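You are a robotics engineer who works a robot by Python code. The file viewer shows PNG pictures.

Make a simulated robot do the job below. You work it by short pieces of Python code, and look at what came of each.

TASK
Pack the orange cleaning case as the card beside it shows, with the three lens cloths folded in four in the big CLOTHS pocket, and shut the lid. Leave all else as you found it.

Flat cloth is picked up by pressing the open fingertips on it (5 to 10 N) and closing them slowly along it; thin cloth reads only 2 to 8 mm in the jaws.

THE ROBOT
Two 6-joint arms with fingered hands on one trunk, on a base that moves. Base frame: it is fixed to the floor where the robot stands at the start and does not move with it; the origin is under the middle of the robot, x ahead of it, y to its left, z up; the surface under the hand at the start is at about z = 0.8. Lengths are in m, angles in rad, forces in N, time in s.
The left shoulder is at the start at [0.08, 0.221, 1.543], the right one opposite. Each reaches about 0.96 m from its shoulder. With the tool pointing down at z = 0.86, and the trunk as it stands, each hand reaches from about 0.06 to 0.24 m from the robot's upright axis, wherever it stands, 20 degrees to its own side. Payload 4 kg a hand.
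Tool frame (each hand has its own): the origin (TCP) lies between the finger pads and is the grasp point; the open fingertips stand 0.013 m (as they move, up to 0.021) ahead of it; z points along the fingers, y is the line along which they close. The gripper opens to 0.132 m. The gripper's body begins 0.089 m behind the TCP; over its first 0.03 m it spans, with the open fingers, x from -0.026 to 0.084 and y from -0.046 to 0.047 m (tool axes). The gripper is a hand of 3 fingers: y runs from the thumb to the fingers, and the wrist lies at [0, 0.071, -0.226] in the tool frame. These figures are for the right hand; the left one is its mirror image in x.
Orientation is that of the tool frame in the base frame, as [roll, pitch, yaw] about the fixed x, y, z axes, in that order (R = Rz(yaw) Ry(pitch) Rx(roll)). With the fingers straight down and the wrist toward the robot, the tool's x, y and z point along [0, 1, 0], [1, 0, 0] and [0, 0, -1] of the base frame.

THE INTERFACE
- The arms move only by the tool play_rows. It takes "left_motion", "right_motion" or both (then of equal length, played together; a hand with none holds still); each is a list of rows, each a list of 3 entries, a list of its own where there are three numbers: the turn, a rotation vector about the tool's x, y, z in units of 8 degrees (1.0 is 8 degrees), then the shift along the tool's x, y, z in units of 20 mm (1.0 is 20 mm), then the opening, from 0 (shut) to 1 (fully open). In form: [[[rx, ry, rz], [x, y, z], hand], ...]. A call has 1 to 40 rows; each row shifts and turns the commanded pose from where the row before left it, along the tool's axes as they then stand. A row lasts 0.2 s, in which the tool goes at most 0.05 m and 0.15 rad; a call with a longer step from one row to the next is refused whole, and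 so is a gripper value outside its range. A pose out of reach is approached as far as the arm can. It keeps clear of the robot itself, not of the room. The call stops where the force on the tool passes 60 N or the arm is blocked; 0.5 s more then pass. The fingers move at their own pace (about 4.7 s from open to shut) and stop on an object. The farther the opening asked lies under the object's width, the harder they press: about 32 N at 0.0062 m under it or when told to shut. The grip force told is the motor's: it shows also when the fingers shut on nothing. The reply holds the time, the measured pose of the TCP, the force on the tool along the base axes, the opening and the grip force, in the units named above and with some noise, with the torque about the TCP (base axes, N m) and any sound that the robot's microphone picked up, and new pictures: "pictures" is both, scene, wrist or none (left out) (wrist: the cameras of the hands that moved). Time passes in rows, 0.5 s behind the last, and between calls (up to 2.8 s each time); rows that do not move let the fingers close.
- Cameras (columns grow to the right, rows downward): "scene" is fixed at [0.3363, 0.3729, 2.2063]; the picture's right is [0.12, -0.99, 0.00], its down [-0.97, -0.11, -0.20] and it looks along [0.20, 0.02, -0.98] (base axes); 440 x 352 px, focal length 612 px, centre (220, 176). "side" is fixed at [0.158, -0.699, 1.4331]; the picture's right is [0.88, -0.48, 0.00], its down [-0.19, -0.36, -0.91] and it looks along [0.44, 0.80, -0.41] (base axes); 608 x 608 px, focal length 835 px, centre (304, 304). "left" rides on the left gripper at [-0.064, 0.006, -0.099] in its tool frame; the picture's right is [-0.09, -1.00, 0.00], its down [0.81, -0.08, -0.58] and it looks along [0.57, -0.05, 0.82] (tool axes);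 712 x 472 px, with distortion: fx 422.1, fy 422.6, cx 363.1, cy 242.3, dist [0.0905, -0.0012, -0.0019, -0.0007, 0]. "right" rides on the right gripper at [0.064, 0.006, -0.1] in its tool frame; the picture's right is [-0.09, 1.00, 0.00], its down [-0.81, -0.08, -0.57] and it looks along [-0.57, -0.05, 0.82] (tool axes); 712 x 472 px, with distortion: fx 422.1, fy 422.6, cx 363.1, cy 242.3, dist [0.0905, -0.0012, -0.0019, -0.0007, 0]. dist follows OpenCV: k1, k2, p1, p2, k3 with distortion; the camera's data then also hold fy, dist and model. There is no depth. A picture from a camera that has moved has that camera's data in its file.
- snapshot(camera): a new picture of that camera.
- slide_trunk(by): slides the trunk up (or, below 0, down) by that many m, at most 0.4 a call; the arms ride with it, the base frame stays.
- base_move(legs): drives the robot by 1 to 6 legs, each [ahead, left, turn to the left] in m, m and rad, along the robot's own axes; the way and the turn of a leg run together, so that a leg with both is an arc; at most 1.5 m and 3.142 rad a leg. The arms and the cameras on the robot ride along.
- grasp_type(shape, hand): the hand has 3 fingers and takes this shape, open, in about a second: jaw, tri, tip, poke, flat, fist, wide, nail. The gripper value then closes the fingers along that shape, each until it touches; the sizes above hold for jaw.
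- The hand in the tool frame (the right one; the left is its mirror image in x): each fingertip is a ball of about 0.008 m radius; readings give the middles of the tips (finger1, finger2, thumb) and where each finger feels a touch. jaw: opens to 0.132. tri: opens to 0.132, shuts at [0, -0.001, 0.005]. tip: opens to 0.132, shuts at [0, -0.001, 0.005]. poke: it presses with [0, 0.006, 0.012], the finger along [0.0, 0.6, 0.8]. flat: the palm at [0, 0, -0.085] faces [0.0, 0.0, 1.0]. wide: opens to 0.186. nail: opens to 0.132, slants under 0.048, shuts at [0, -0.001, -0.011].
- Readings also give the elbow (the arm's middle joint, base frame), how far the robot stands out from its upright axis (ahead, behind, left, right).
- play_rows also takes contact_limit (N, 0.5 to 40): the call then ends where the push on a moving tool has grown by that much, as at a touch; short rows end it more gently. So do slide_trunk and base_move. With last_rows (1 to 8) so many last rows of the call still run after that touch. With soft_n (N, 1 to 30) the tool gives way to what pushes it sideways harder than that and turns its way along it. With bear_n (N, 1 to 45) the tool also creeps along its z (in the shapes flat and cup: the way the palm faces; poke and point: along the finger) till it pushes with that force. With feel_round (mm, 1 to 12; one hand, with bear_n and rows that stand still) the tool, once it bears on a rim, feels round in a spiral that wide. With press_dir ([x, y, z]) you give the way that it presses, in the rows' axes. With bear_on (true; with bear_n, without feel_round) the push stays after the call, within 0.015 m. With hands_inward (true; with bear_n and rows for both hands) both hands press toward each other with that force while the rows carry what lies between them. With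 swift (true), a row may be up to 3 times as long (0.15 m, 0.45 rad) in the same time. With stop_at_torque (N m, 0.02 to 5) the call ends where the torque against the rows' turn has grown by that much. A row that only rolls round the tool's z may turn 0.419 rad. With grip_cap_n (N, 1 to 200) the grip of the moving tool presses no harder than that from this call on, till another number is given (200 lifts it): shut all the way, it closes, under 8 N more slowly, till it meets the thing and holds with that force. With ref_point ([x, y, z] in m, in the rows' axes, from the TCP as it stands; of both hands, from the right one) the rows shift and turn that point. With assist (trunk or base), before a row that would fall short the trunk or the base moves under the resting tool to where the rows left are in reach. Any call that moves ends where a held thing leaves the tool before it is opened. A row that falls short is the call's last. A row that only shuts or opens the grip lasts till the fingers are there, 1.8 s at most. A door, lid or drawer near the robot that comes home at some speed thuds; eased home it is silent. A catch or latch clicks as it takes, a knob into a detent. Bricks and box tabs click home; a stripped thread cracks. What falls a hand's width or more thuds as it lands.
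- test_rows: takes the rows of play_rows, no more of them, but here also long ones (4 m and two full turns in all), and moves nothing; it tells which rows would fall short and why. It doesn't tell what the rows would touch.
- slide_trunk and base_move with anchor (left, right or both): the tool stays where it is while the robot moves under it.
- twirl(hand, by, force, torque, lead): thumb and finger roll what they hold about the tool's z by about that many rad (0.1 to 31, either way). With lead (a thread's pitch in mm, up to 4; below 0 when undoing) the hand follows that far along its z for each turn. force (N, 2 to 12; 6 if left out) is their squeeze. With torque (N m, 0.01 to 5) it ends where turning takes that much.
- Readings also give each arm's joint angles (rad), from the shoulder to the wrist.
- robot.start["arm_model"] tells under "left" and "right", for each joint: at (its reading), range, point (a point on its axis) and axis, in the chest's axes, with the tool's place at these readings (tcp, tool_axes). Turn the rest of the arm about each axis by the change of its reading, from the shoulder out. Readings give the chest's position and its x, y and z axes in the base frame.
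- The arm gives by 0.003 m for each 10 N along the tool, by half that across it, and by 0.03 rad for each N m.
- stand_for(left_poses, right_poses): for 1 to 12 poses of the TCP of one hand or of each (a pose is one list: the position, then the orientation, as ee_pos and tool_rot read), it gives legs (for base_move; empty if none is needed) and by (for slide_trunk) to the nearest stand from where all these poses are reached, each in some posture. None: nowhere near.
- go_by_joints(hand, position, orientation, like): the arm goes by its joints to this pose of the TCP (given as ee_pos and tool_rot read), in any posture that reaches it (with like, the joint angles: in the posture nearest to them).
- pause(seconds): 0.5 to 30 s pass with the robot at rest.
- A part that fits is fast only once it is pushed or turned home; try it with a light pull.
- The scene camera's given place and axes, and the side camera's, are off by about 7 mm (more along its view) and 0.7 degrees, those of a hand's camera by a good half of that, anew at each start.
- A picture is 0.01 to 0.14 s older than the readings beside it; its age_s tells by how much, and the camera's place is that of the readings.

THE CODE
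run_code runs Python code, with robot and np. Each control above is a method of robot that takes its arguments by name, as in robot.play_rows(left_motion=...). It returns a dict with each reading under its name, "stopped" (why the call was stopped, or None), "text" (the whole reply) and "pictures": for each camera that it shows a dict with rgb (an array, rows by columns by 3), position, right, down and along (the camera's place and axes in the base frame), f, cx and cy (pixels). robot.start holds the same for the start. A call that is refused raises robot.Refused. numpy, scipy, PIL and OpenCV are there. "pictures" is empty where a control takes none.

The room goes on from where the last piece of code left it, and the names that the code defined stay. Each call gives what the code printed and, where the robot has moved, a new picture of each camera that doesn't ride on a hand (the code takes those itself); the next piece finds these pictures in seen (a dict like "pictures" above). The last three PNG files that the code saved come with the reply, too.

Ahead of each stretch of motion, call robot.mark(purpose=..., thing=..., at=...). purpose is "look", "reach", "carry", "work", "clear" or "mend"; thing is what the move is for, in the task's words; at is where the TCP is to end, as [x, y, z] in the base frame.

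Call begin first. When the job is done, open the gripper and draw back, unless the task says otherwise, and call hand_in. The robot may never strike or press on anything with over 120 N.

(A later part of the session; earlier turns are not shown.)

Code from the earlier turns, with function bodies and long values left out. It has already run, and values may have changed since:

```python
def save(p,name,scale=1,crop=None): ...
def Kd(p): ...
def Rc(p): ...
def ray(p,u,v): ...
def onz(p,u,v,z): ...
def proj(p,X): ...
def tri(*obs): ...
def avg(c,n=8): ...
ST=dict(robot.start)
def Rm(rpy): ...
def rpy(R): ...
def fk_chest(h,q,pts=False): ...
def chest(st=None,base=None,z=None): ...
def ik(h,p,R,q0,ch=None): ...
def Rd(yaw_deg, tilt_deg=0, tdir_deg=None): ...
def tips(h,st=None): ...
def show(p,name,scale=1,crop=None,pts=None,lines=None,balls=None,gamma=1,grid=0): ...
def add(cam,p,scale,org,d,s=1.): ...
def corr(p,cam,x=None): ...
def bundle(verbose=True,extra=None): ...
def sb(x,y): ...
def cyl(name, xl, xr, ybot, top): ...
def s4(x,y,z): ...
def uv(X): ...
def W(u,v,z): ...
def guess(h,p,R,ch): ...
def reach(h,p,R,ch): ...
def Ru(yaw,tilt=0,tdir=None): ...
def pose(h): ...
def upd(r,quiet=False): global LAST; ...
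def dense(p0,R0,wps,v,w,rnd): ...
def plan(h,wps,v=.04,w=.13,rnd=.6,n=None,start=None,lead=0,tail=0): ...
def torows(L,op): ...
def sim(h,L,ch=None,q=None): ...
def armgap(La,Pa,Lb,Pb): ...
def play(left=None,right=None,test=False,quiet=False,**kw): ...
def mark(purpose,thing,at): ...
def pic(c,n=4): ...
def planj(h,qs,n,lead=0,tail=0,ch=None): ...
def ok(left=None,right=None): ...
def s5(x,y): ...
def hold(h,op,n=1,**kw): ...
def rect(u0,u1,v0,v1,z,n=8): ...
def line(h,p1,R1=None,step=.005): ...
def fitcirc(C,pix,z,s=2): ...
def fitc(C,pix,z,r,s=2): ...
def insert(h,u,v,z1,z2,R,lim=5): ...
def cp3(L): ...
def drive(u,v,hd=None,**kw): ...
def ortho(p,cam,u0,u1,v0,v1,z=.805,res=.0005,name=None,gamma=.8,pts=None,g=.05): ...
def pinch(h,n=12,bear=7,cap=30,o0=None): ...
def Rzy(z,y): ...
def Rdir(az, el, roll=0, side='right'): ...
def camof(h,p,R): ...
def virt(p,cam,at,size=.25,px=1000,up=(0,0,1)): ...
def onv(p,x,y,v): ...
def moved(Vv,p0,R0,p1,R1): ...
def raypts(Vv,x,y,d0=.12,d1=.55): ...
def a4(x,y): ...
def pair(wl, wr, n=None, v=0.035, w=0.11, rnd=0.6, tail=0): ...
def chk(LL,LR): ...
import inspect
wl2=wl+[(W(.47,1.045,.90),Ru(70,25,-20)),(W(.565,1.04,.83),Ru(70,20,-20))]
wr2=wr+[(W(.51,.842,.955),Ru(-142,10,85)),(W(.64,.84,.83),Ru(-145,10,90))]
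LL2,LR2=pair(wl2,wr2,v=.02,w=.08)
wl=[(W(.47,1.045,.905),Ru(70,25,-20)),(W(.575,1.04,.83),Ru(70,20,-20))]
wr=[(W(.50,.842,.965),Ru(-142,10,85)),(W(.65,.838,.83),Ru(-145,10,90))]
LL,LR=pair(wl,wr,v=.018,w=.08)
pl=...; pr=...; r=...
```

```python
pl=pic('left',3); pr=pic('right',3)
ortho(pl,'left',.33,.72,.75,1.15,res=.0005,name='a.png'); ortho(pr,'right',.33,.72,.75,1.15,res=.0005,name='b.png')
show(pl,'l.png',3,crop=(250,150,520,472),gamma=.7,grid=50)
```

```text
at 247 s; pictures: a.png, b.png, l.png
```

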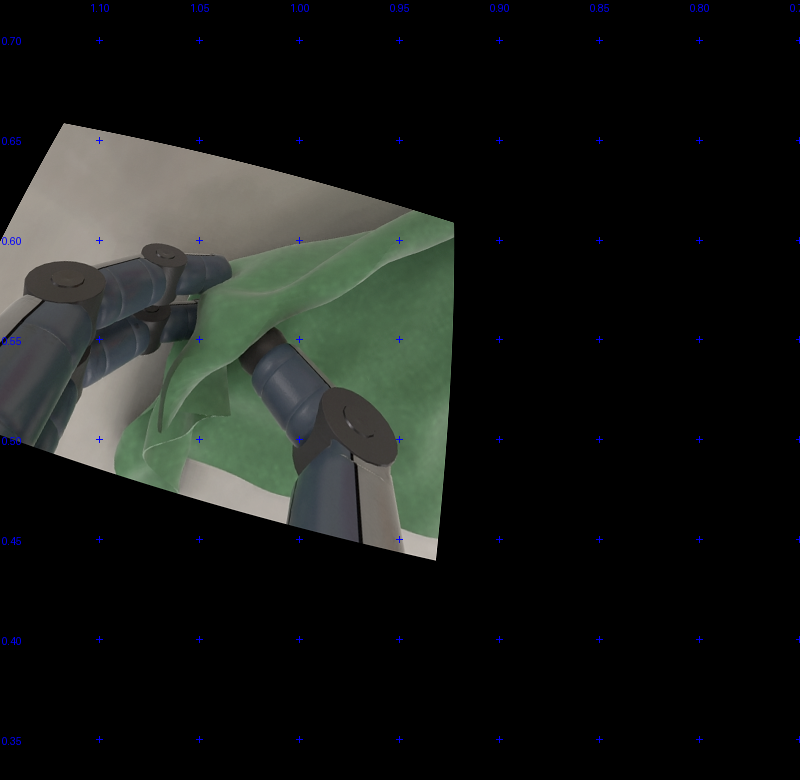

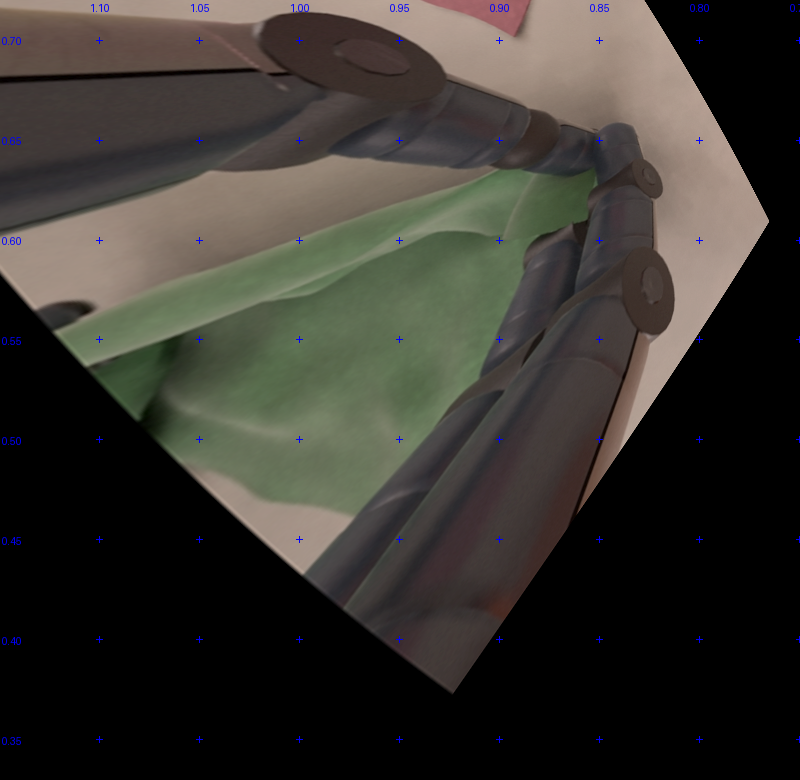

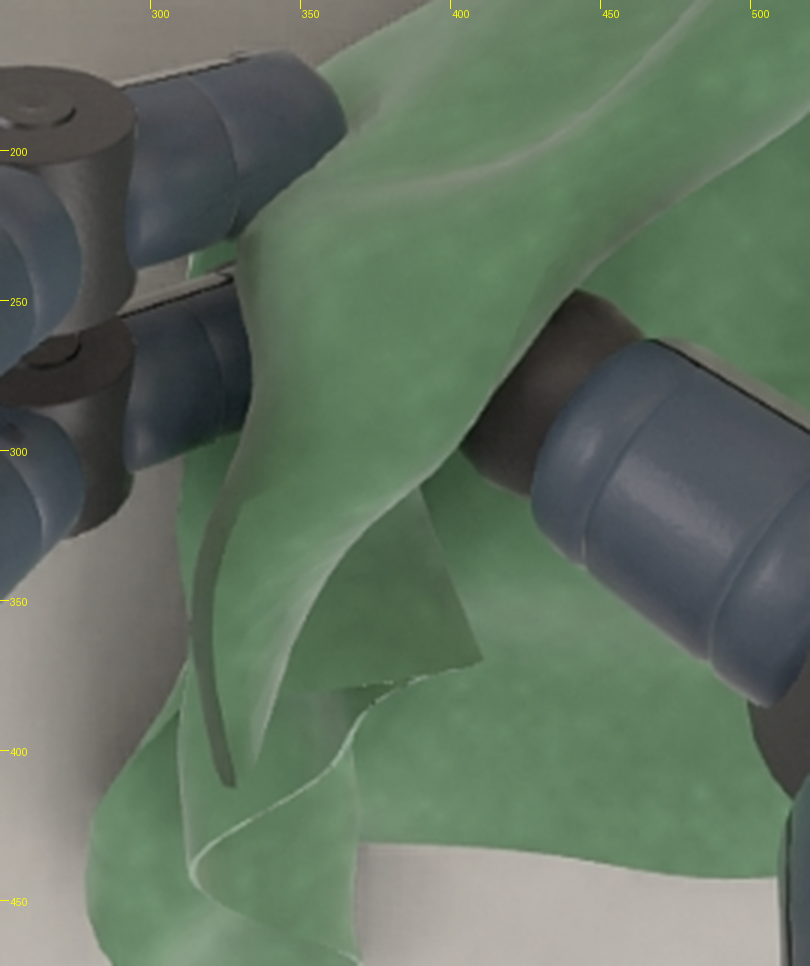

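```python
mark('clear','green lens cloth',W(.62,1.10,.95))
hold('left',.3,1,quiet=True)
L=plan('left',[(W(.62,1.065,.87),Ru(72,22,-15)),(W(.62,1.10,.95),Ru(80,30,-5))],v=.015,w=.08)
sim('left',L)
r=play(left=(L,np.minimum(.3+np.arange(1,len(L))*.04,.7)),pictures='wrist')
pl=pic('left',2); pr=pic('right',2)
show(pl,'l.png',1.4); show(pr,'r.png',gamma=.7)
```

```text
left rows 13 maxerr 0.0000 minmargin 0.49 at 10 min elbow 1.34 q [ 0.03  0.17  0.    1.68  0.74 -1.51  1.26]
t 251.3 stopped: None
  left xyz [0.3399 1.2157 0.95  ] uv [0.6201 1.0995 0.95  ] yaw 80.8 z [ 0.495  0.082 -0.865] F [-0.4, -0.2, -0.3] w 0.0923 g 0.1
  right xyz [0.432  0.9699 0.83  ] uv [0.6509 0.8389 0.83  ] yaw -145.5 z [-0.044  0.173 -0.984] F [0.1, -0.7, -0.1] w 0.0 g 20.1
  | left joints allow a turn about the tool's z of: [1.047, -1.396]
at 251 s; pictures: scene, side, l.png, r.png
```

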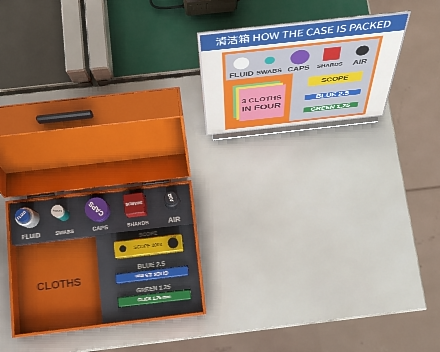

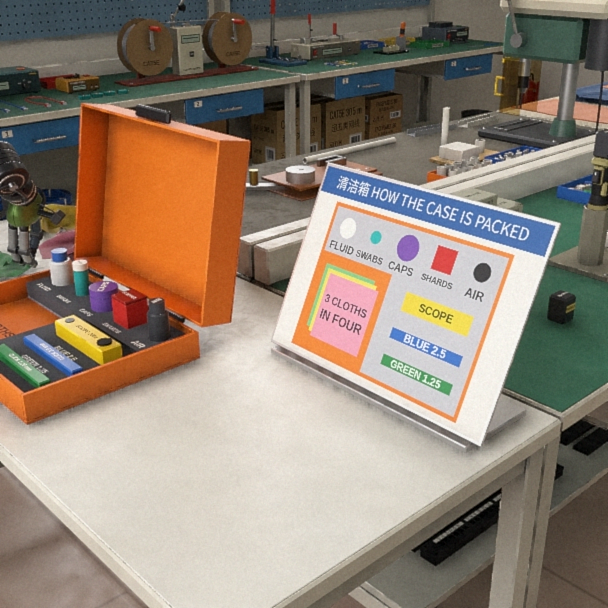

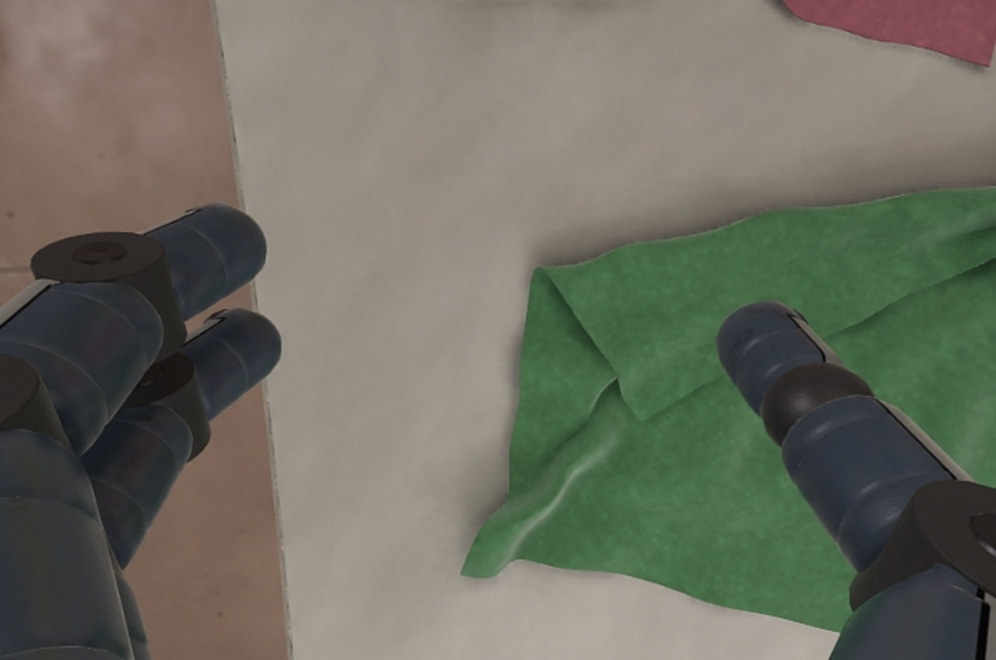

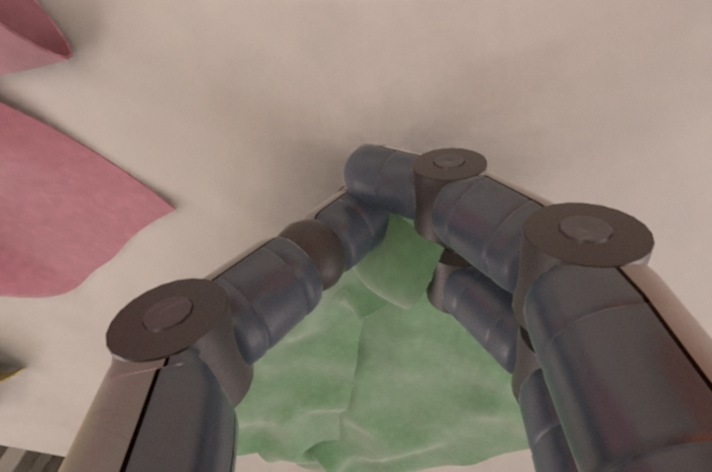

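```python
pl=pic('left',4); pr=pic('right',3)
ortho(pl,'left',.38,.72,.80,1.15,z=.808,res=.00035,name='a.png',gamma=.75); ortho(pr,'right',.38,.72,.80,1.15,res=.0005,name='b.png')
show(pl,'l.png',3,crop=(300,130,712,472),gamma=.7,grid=50)
```

```text
at 251 s; pictures: a.png, b.png, l.png
```

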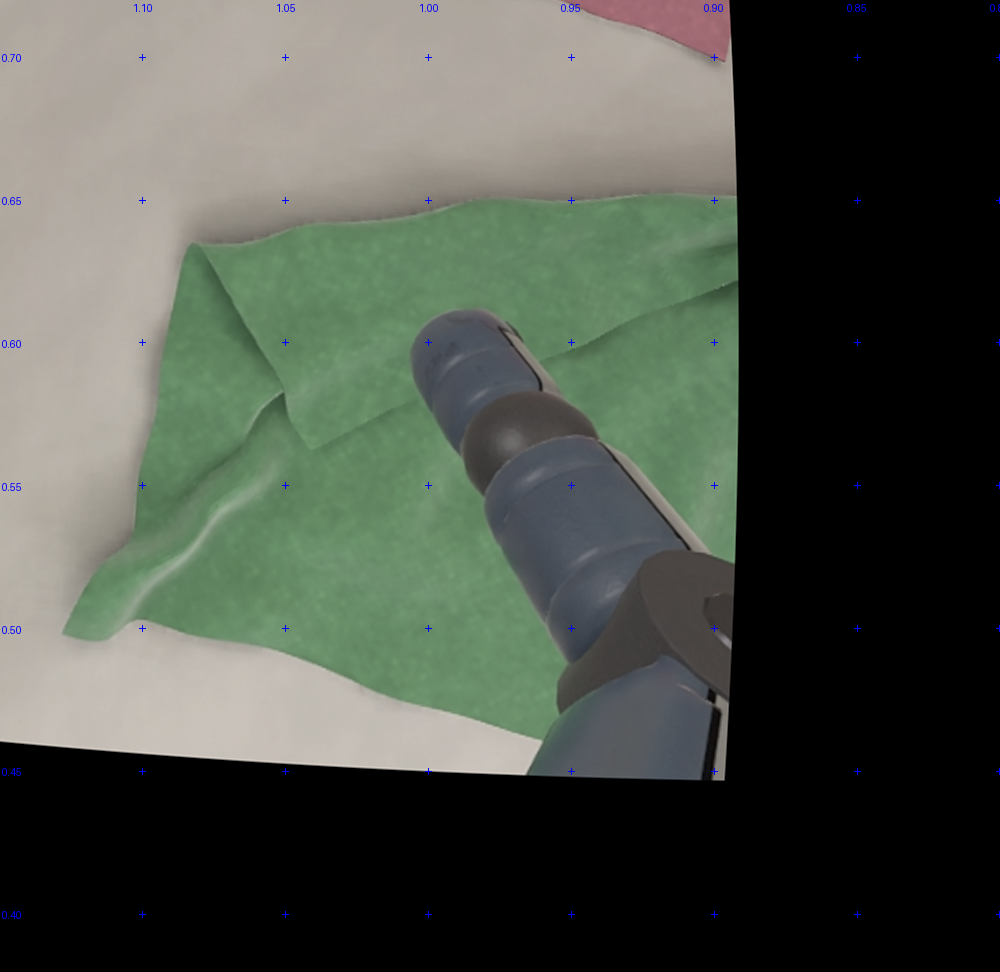

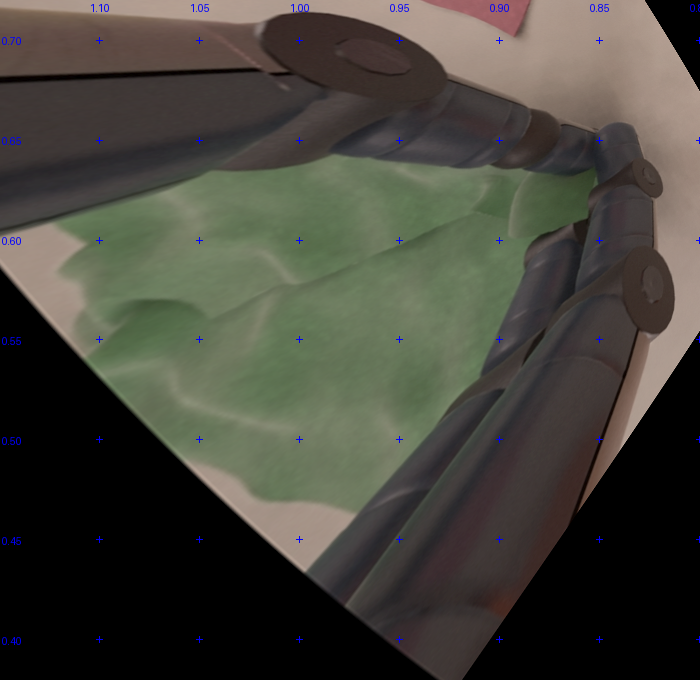

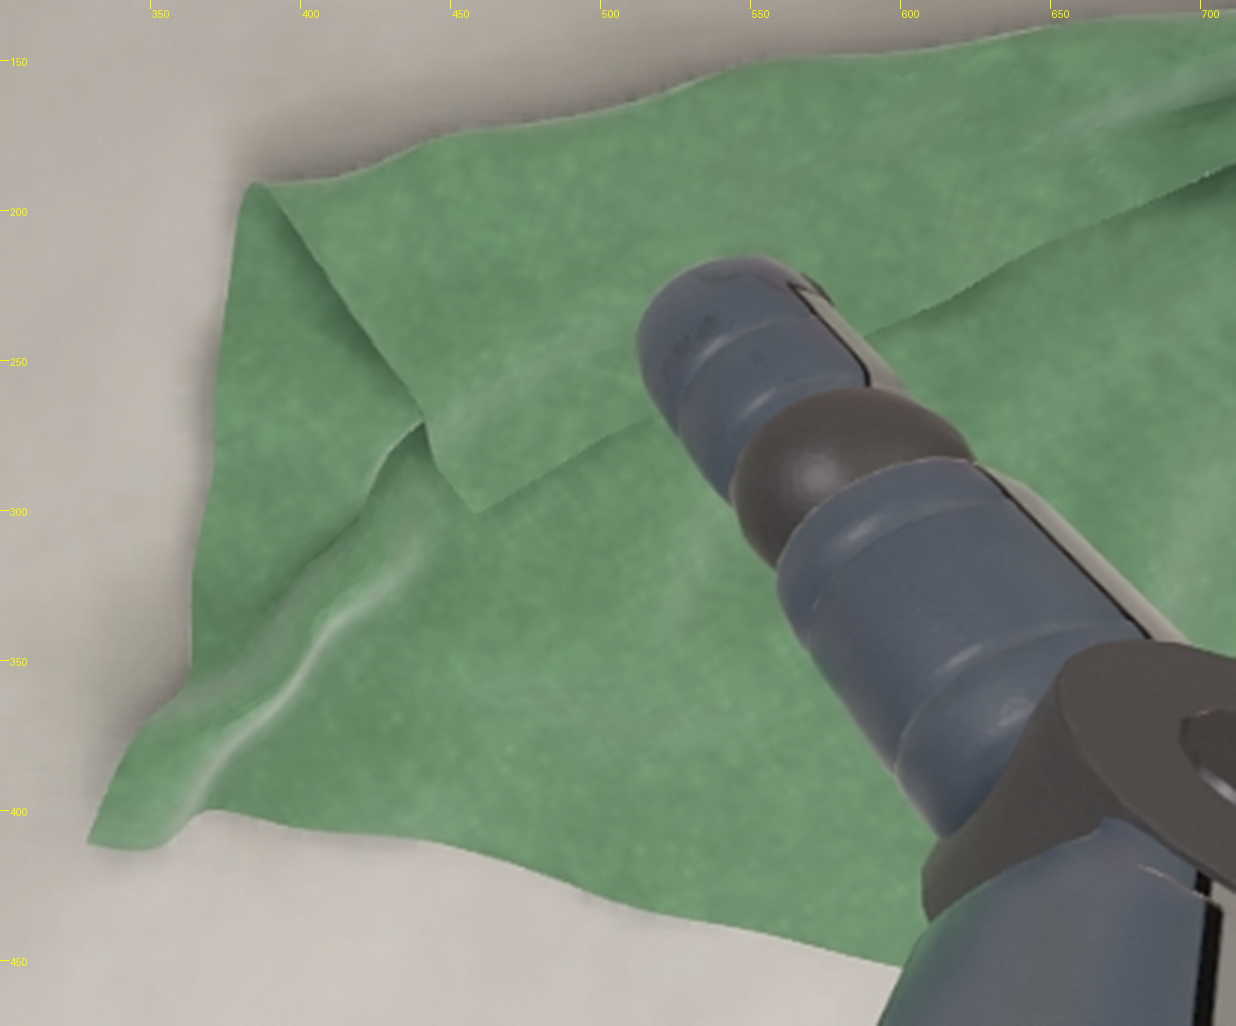

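```python
p,R=pose('left'); print(((tips('left')-p)@R).round(4), ST['left_gripper_width'])
print(ST['trunk travel left (down, up)'], ST['right_elbow'], uv(ST['right_elbow']), uv(ST['left_elbow']))
ch=chest()
print(robot.start['arm_model']['left'] if False else '')
for dz in (0,.1):
    c=(ch[0]+[0,0,dz],ch[1]); print('dz',dz)
    for P in [(.46,.92,.815),(.42,.99,.82),(.46,1.06,.93),(.42,.99,1.03)]:
        print(P,[ (y,round(reach('left',W(*P),Ru(y),c)[1],2)) for y in (0,20,35,50,65,80,100,130,150)])
    for P in [(.60,.84,.82),(.66,.92,.93),(.60,.84,1.06)]:
        print('R',P,[ (y,round(reach('right',W(*P),Ru(y),c)[1],2)) for y in (0,-20,-35,-60,-90,-110,-130,-145,-160,-180)])
```

```text
[[-0.0124  0.0537  0.0051]
 [ 0.0115  0.0538  0.0052]
 [ 0.0002 -0.0547  0.0043]] 0.0923
[-0.706, 0.134] [0.072, 0.776, 1.119] [0.255  0.7364 1.119 ] [0.1768 1.1685 1.09  ]

dz 0
(0.46, 0.92, 0.815) [(0, np.float64(-0.04)), (20, np.float64(0.07)), (35, np.float64(0.18)), (50, np.float64(0.31)), (65, np.float64(0.46)), (80, np.float64(0.62)), (100, np.float64(0.83)), (130, np.float64(0.31)), (150, np.float64(-0.06))]
(0.42, 0.99, 0.82) [(0, np.float64(-0.17)), (20, np.float64(-0.06)), (35, np.float64(0.05)), (50, np.float64(0.18)), (65, np.float64(0.34)), (80, np.float64(0.5)), (100, np.float64(0.73)), (130, np.float64(0.45)), (150, np.float64(-0.06))]
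(0.46, 1.06, 0.93) [(0, np.float64(-0.51)), (20, np.float64(-0.41)), (35, np.float64(-0.3)), (50, np.float64(-0.17)), (65, np.float64(-0.02)), (80, np.float64(0.14)), (100, np.float64(0.35)), (130, np.float64(0.55)), (150, np.float64(0.17))]
(0.42, 0.99, 1.03) [(0, np.float64(-0.71)), (20, np.float64(-0.54)), (35, np.float64(-0.4)), (50, np.float64(-0.26)), (65, np.float64(-0.11)), (80, np.float64(0.03)), (100, np.float64(0.21)), (130, np.float64(0.24)), (150, np.float64(-0.09))]
R (0.6, 0.84, 0.82) [(0, -1), (-20, np.float64(0.08)), (-35, np.float64(0.23)), (-60, np.float64(0.34)), (-90, np.float64(0.59)), (-110, np.float64(0.79)), (-130, np.float64(0.77)), (-145, np.float64(0.44)), (-160, np.float64(0.06)), (-180, np.float64(0.2))]
R (0.66, 0.92, 0.93) [(0, -1), (-20, -1), (-35, np.float64(0.04)), (-60, np.float64(0.28)), (-90, np.float64(0.52)), (-110, np.float64(0.7)), (-130, np.float64(0.53)), (-145, np.float64(0.22)), (-160, np.float64(-0.11)), (-180, np.float64(0.27))]
R (0.6, 0.84, 1.06) [(0, np.float64(-0.63)), (-20, np.float64(-0.53)), (-35, np.float64(-0.41)), (-60, np.float64(-0.2)), (-90, np.float64(0.08)), (-110, np.float64(0.25)), (-130, np.float64(0.38)), (-145, np.float64(0.22)), (-160, np.float64(-0.02)), (-180, np.float64(0.06))]
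dz 0.1
(0.46, 0.92, 0.815) [(0, -1), (20, np.float64(0.19)), (35, np.float64(0.37)), (50, np.float64(0.51)), (65, np.float64(0.62)), (80, np.float64(0.72)), (100, np.float64(0.82)), (130, np.float64(0.46)), (150, np.float64(-0.04))]
(0.42, 0.99, 0.82) [(0, np.float64(0.16)), (20, np.float64(0.24)), (35, np.float64(0.33)), (50, np.float64(0.44)), (65, np.float64(0.58)), (80, np.float64(0.73)), (100, np.float64(0.96)), (130, np.float64(0.62)), (150, np.float64(-0.04))]
(0.46, 1.06, 0.93) [(0, np.float64(-0.23)), (20, np.float64(-0.15)), (35, np.float64(-0.06)), (50, np.float64(0.06)), (65, np.float64(0.2)), (80, np.float64(0.35)), (100, np.float64(0.57)), (130, np.float64(0.69)), (150, np.float64(0.24))]
(0.42, 0.99, 1.03) [(0, np.float64(-0.47)), (20, np.float64(-0.33)), (35, np.float64(-0.2)), (50, np.float64(-0.06)), (65, np.float64(0.09)), (80, np.float64(0.25)), (100, np.float64(0.46)), (130, np.float64(0.33)), (150, np.float64(-0.08))]
R (0.6, 0.84, 0.82) [(0, -1), (-20, -1), (-35, -1), (-60, -1), (-90, -1), (-110, np.float64(0.29)), (-130, np.float64(0.47)), (-145, np.float64(0.55)), (-160, np.float64(0.16)), (-180, np.float64(0.35))]
R (0.66, 0.92, 0.93) [(0, -1), (-20, -1), (-35, -1), (-60, -1), (-90, np.float64(0.24)), (-110, np.float64(0.5)), (-130, np.float64(0.63)), (-145, np.float64(0.32)), (-160, np.float64(-0.1)), (-180, np.float64(0.39))]
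R (0.6, 0.84, 1.06) [(0, np.float64(-0.38)), (-20, np.float64(-0.3)), (-35, np.float64(-0.21)), (-60, np.float64(-0.01)), (-90, np.float64(0.27)), (-110, np.float64(0.46)), (-130, np.float64(0.56)), (-145, np.float64(0.3)), (-160, np.float64(0.01)), (-180, np.float64(0.11))]
at 251 s; pictures: none, as the robot has not moved
```

```python
L=plan('left',[(W(.475,.945,.90),Ru(75))],v=.025,w=.1)
pr_,Rr_=pose('right'); chk(L,[(pr_,Rr_)]*len(L))
Lb=plan('left',[(W(.46,.915,.815),Ru(75))],start=L[-1]); chk(L+Lb,[(pr_,Rr_)]*len(L+Lb))
if ok(L):
    mark('reach','green lens cloth',W(.46,.915,.815))
    r=play(left=(L,np.linspace(.7,.42,len(L)-1)))
    pl=pic('left',3)
    show(pl,'l.png',1.4); ortho(pl,'left',.33,.68,.78,1.13,z=.804,res=.0004,name='a.png')
```

```text
left rows 12 maxerr 0.0000 minmargin 0.33 at 12 min elbow 1.62 q [-0.36  0.17  0.    1.62  0.7  -1.68  1.78]
right rows 12 maxerr 0.0000 minmargin 0.61 at 0 min elbow 1.07 q [-0.06  0.39  0.    1.07  0.64 -0.88  2.39]
armgap 0.205 tcp dist 0.216..0.289
left rows 18 maxerr 0.0000 minmargin 0.33 at 12 min elbow 1.37 q [-0.43  0.16  0.    1.37  0.69 -1.44  1.68]
right rows 18 maxerr 0.0000 minmargin 0.61 at 0 min elbow 1.07 q [-0.06  0.39  0.    1.07  0.64 -0.88  2.39]
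armgap 0.205 tcp dist 0.205..0.289
t 254.2 stopped: None
  left xyz [0.2355 1.0311 0.9   ] uv [0.4747 0.9452 0.9   ] yaw 74.9 z [-0.    -0.002 -1.   ] F [0.2, 0.4, 0.0] w 0.0549 g 0.1
  right xyz [0.4319 0.9696 0.83  ] uv [0.6507 0.8386 0.83  ] yaw -145.5 z [-0.044  0.173 -0.984] F [-0.1, -0.6, -0.1] w 0.0 g 20.0
  | left joints allow a turn about the tool's z of: [0.524, -1.222]
at 254 s; pictures: scene, side, l.png, a.png
```

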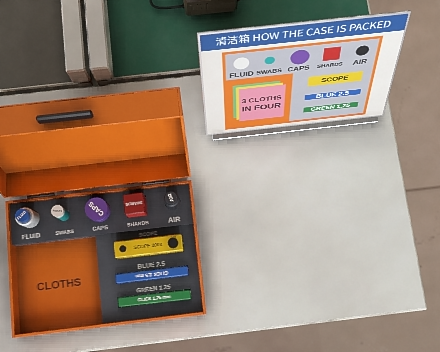

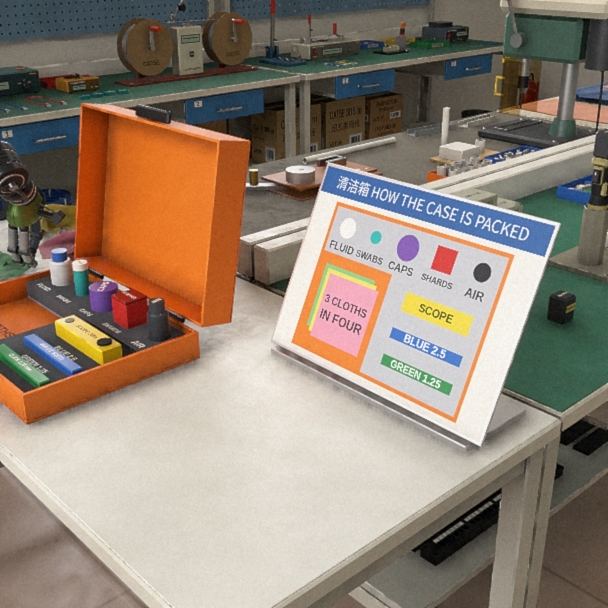

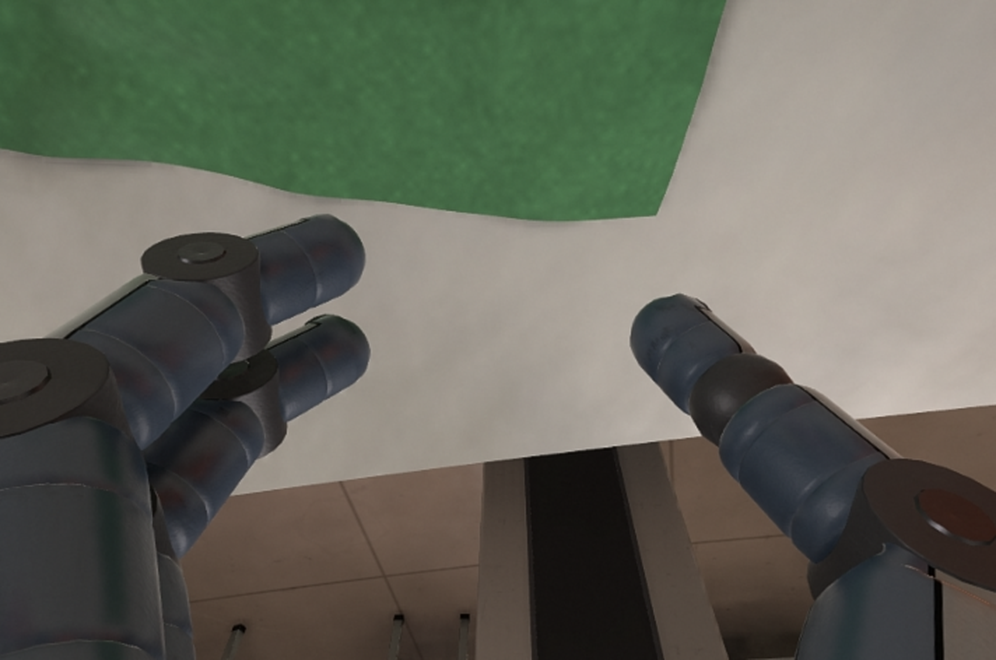

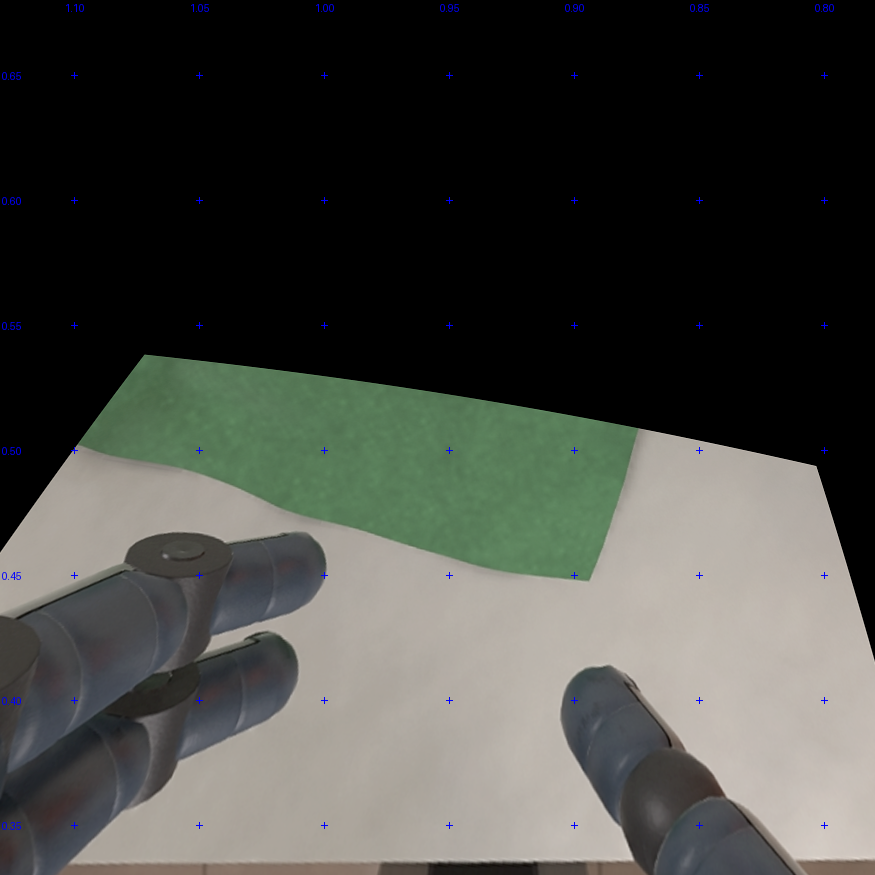

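```python
def hd(a): return np.array([np.cos(np.radians(a)),np.sin(np.radians(a))])
Bc=np.array([.448,.894]); P=Bc+.046*hd(74)+.022*hd(-16); print(P)
mark('reach','green lens cloth',W(*P,.815))
L=plan('left',[(W(*P,.84),Ru(74)),(W(*P,.817),Ru(74),.01)],v=.02)
play(left=L)
r=pinch('left',n=12,bear=7,cap=25)
pl=pic('left',2); show(pl,'l.png',1.4); pr=pic('right',2); show(pr,'r.png',gamma=.7)
```

```text
[0.4818 0.9322]
t 256.0 stopped: None
  left xyz [0.2457 1.0198 0.8176] uv [0.4819 0.9318 0.8176] yaw 74.1 z [ 0.005 -0.001 -1.   ] F [-0.3, 0.1, 0.2] w 0.0549 g 0.0
  right xyz [0.4319 0.9696 0.83  ] uv [0.6507 0.8386 0.83  ] yaw -145.5 z [-0.044  0.173 -0.984] F [-0.1, -0.8, -0.1] w 0.0 g 19.7
  | left joints allow a turn about the tool's z of: [1.047, -1.222]
t 263.1 stopped: None
  left xyz [0.2463 1.0193 0.8113] uv [0.4823 0.9311 0.8113] yaw 74.1 z [ 0.007 -0.001 -1.   ] F [0.4, -0.7, 6.2] w 0.0111 g 25.3
  right xyz [0.4317 0.9694 0.8301] uv [0.6505 0.8384 0.8301] yaw -145.5 z [-0.045  0.174 -0.984] F [0.0, -0.7, -0.5] w 0.0 g 20.0
  | left_mean force: [-0.2, 0.44, 6.55]
  | right_mean force: [0.09, -0.93, -0.43]
  | left joints allow a turn about the tool's z of: [1.222, -1.222]
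at 263 s; pictures: scene, side, l.png, r.png
```

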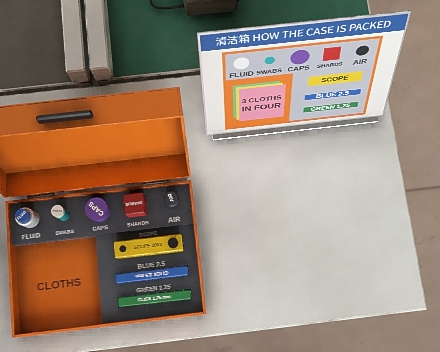

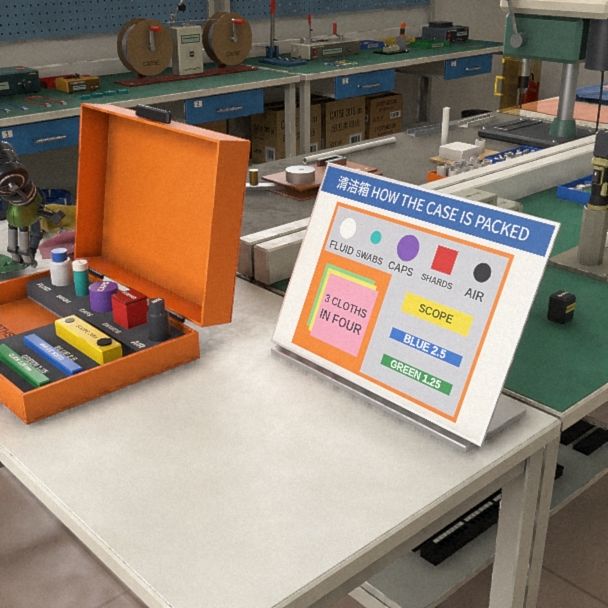

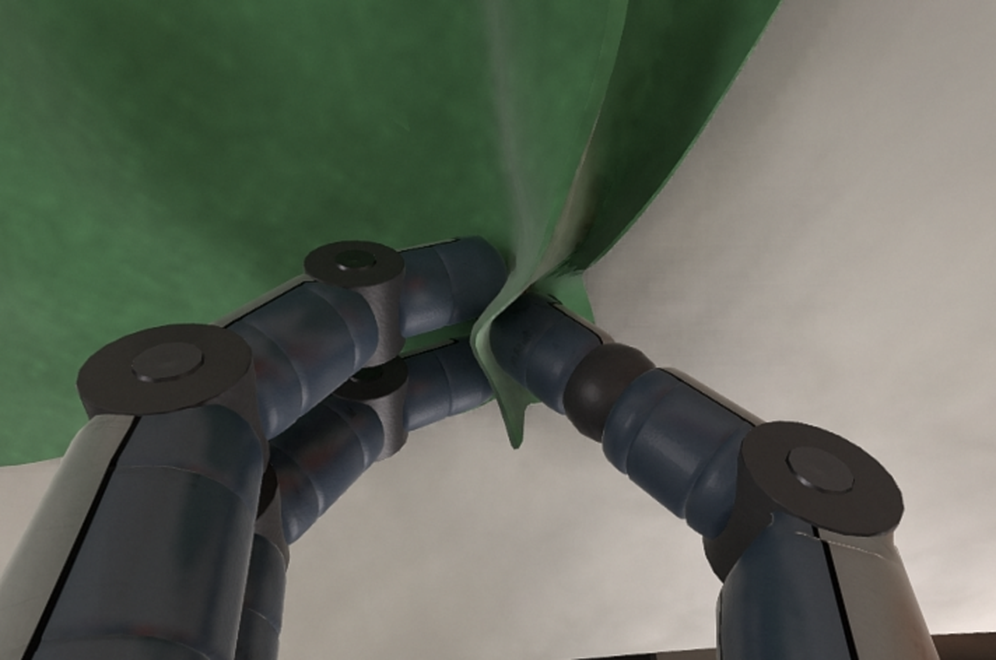

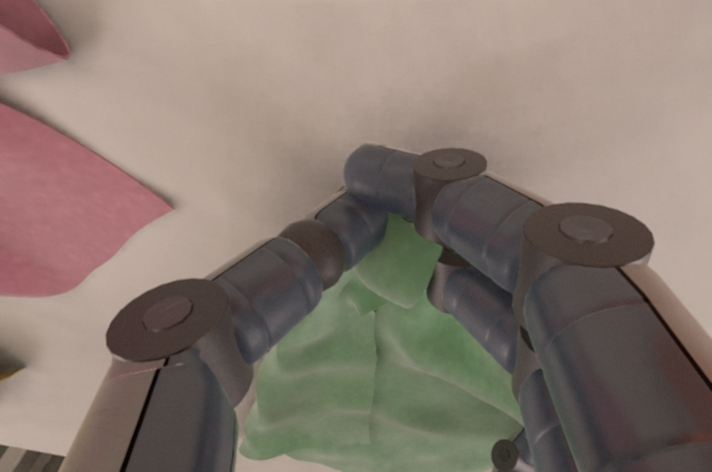

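```python
c0=np.array([.53,.96]); EH=60; e_=hd(EH); g_=hd(EH-90); half=.0955
def FL(s,z,t=0): return W(*(c0+s*e_+(t-half)*g_),z)
def FR(s,z,t=0): return W(*(c0+s*e_+(t+half)*g_),z)
wl=[(FL(-.045,.87,.055),Ru(70,5,-20),.02),(FL(-.075,1.015),Ru(62,25,-25))]
wr=[(FR(-.045,.895,.055),Ru(-135,5,90)),(FR(-.075,1.05),Ru(-120,5,-30))]
LL,LR=pair(wl,wr,v=.022,w=.08); chk(LL,LR)
if ok(LL,LR):
    mark('work','green lens cloth',FL(-.075,1.015))
    r=play(LL,LR)
    pl=pic('left',1); show(pl,'l.png'); pr=pic('right',2); show(pr,'r.png',gamma=.7)
```

```text
left rows 14 maxerr 0.0000 minmargin 0.31 at 14 min elbow 1.30 q [-0.41 -0.13  0.    2.24  0.72 -1.7   1.58]
right rows 14 maxerr 0.0000 minmargin 0.37 at 14 min elbow 1.06 q [-0.16  0.3   0.    1.89  0.47 -1.64  2.39]
armgap 0.192 tcp dist 0.193..0.194
t 266.3 stopped: None
  left xyz [0.1731 1.014  1.0125] uv [0.41   0.9434 1.0125] yaw 62.1 z [ 0.407 -0.083 -0.91 ] F [0.7, 0.0, -0.6] w 0.0097 g 25.1
  right xyz [0.3564 0.961  1.0497] uv [0.5753 0.8482 1.0497] yaw -120.0 z [ 0.086 -0.029 -0.996] F [0.0, 0.5, -1.1] w 0.0 g 20.2
  | left joints allow a turn about the tool's z of: [0.349, -1.222]
  | right joints allow a turn about the tool's z of: [0.524, -0.698]
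at 267 s; pictures: scene, side, l.png, r.png
```

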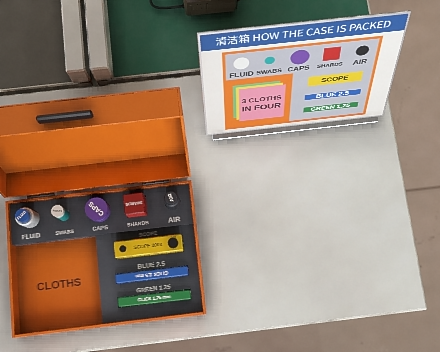

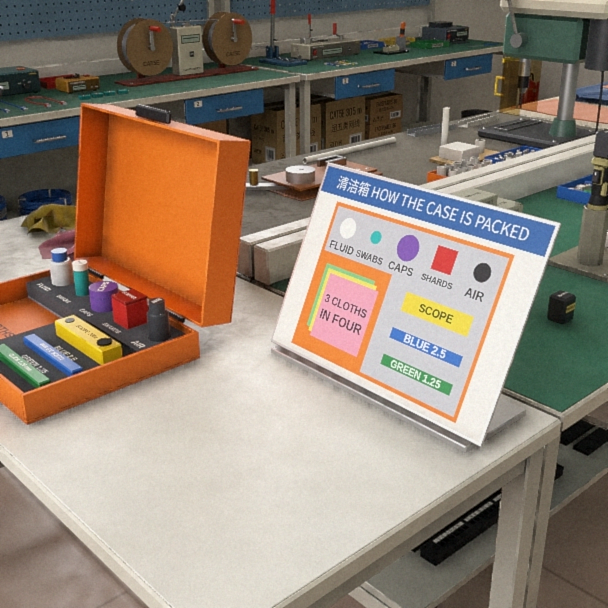

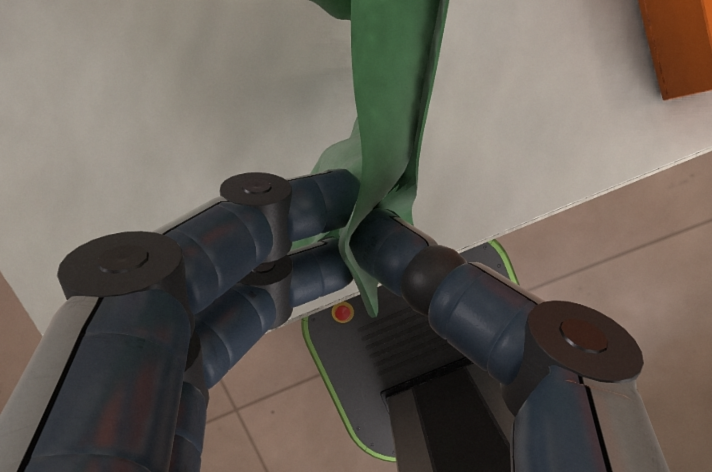

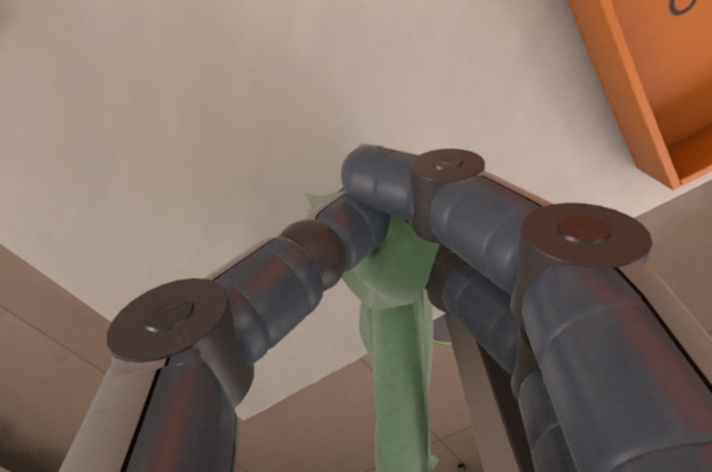

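```python
pl=pic('left',4); pr=pic('right',5)
show(pl,'l.png',3,crop=(250,0,500,330),gamma=.7,grid=50); show(pr,'r.png',3,crop=(260,130,500,472),gamma=.7,grid=50)
Cr=corr(pr,'right'); Cl=corr(pl,'left')
for z in (.803,.83,.86,.9): 
    X=onz(Cr,307,194,z); print(z,uv(X),proj(Cl,X))
for nm,X in (('belowA',FR(-.075,.82,.02)),('belowB',FL(-.075,.82,-.02))): print(nm,proj(Cr,X),proj(Cl,X))
```

```text
0.803 [0.5232 0.9524 0.803 ] [[279.5859  44.0204]]
0.83 [0.5306 0.942  0.83  ] [[281.9122  13.7278]]
0.86 [0.5388 0.9305 0.86  ] [[285.0761 -29.0161]]
0.9 [0.5497 0.9152 0.9   ] [[ 290.7219 -109.7162]]
belowA [[366.1668  40.9741]] [[ 396.7563 -167.7386]]
belowB [[389.1099 299.9968]] [[351.9229 216.896 ]]
at 270 s; pictures: l.png, r.png
```

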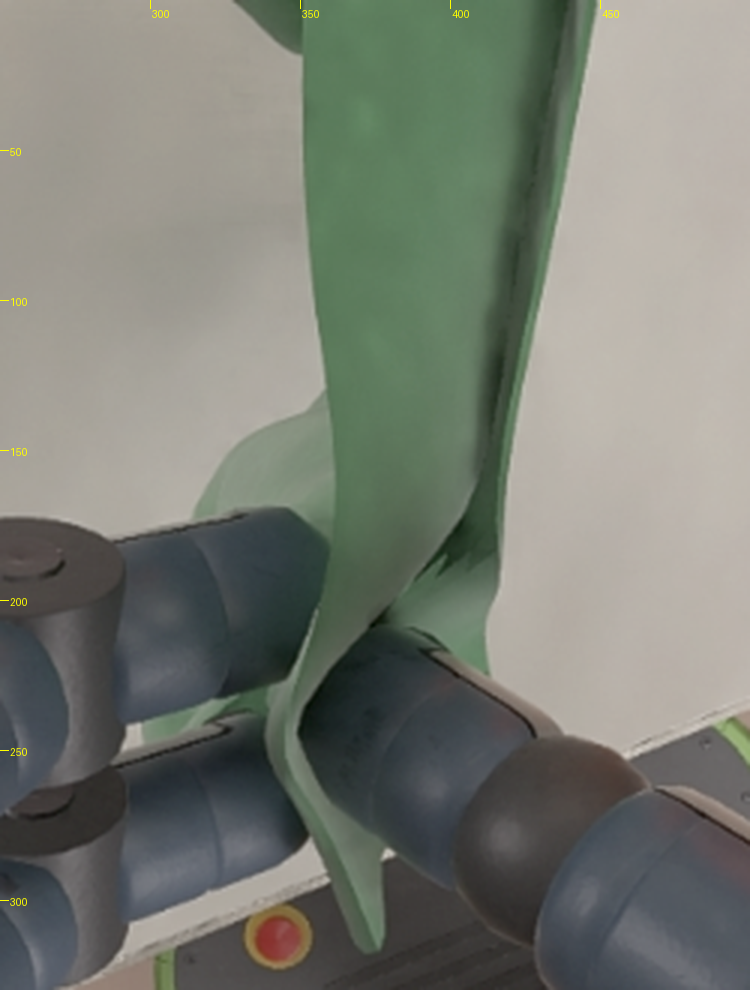

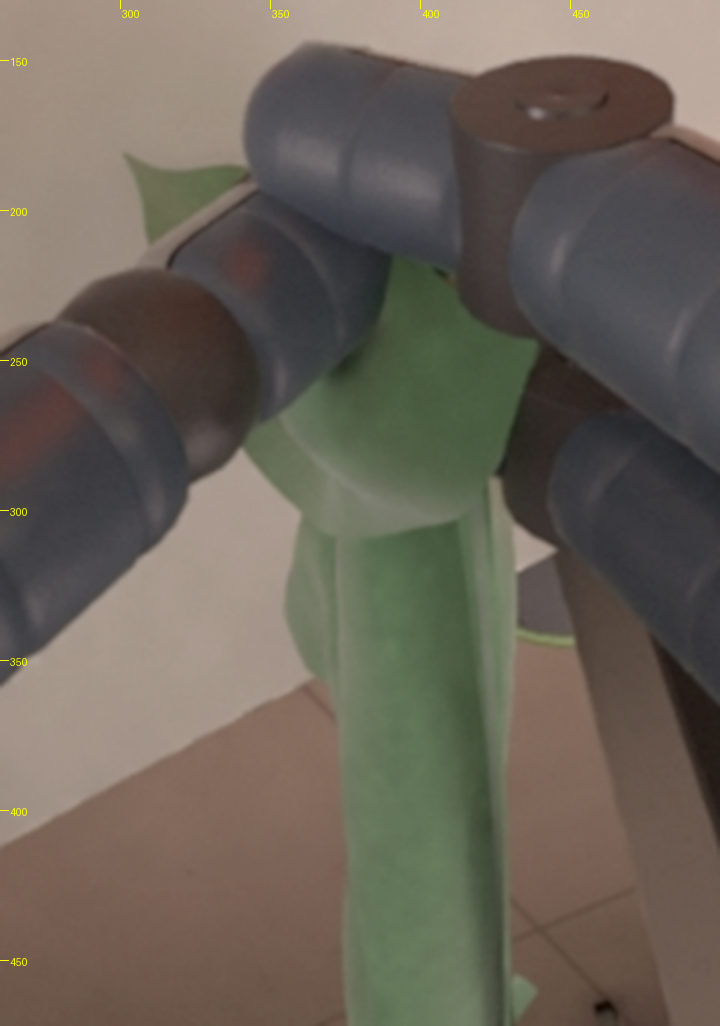

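```python
for Rr in (Ru(-145,40,-50),Ru(-140,45,-40),Ru(-135,45,-30),Ru(-150,40,-30),Ru(-145,50,-20)):
    LL,LR=pair([(FL(-.08,1.035),Ru(62,40,-25))],[(FR(-.08,1.06),Rr)],v=.015,w=.08); chk(LL,LR); print(ok(LL,LR))
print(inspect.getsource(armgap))
```

```text
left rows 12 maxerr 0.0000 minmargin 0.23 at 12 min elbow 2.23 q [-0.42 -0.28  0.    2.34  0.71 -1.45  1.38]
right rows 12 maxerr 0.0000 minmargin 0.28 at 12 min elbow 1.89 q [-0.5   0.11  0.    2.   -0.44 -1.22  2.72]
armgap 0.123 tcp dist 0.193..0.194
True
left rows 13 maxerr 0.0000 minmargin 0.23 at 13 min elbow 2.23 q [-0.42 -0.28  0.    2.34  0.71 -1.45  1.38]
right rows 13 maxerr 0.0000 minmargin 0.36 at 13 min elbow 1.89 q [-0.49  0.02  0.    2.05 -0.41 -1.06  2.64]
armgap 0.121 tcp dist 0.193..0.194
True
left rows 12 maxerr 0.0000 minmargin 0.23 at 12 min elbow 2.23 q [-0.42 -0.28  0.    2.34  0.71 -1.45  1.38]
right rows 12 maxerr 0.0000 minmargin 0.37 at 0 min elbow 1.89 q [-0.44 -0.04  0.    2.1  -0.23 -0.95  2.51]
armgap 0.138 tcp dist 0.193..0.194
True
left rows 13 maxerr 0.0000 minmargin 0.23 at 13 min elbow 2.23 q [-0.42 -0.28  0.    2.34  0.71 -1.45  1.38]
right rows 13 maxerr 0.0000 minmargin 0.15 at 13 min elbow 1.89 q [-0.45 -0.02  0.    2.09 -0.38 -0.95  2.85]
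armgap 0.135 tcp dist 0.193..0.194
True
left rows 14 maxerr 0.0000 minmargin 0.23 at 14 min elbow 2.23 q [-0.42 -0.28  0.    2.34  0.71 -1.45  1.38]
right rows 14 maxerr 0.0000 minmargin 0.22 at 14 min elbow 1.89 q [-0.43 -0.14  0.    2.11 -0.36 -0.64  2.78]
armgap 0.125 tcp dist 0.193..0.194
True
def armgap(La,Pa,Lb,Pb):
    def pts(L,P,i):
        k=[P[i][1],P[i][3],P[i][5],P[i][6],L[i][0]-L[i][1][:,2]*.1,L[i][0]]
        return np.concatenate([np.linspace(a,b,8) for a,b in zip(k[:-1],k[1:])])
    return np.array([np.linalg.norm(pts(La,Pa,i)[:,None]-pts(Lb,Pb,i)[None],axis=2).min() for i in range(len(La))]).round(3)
at 270 s; pictures: scene, side
```

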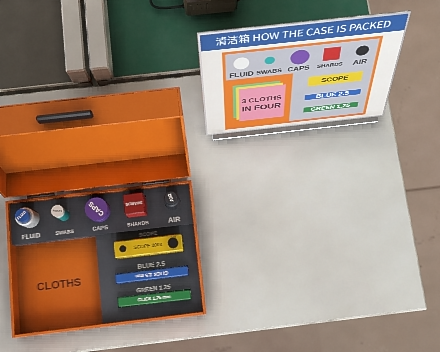

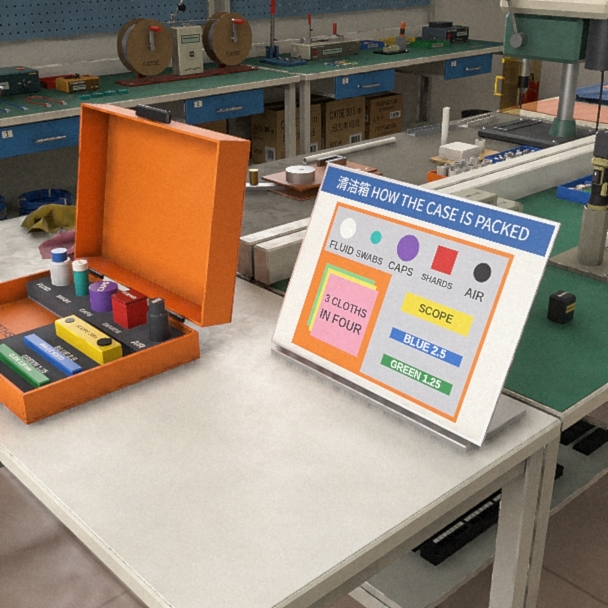

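```python
LL,LR=pair([(FL(-.08,1.035,.002),Ru(62,38,-25))],[(FR(-.08,1.06,-.002),Ru(-140,44,-32))],v=.015,w=.09); chk(LL,LR)
if ok(LL,LR):
    r=play(LL,LR,contact_limit=8)
    pl=pic('left',3); show(pl,'l.png',1.3); pr=pic('right',3); show(pr,'r.png',1.3,gamma=.7)
```

```text
left rows 11 maxerr 0.0000 minmargin 0.23 at 11 min elbow 2.23 q [-0.43 -0.25  0.    2.33  0.71 -1.5   1.42]
right rows 11 maxerr 0.0000 minmargin 0.36 at 11 min elbow 1.89 q [-0.46 -0.03  0.    2.1  -0.32 -0.96  2.64]
armgap 0.13 tcp dist 0.189..0.194
t 272.4 stopped: None
  left xyz [0.1749 1.0082 1.0344] uv [0.4103 0.9374 1.0344] yaw 62.9 z [ 0.607 -0.113 -0.787] F [3.2, -0.6, -0.5] w 0.0082 g 24.9
  right xyz [0.3512 0.956  1.0612] uv [0.5691 0.8446 1.0612] yaw -134.9 z [ 0.659 -0.21  -0.722] F [-5.0, 0.8, -0.2] w 0.0 g 19.7
  | left joints allow a turn about the tool's z of: [0.524, -1.222]
  | right joints allow a turn about the tool's z of: [0.175, -1.571]
at 273 s; pictures: scene, side, l.png, r.png
```

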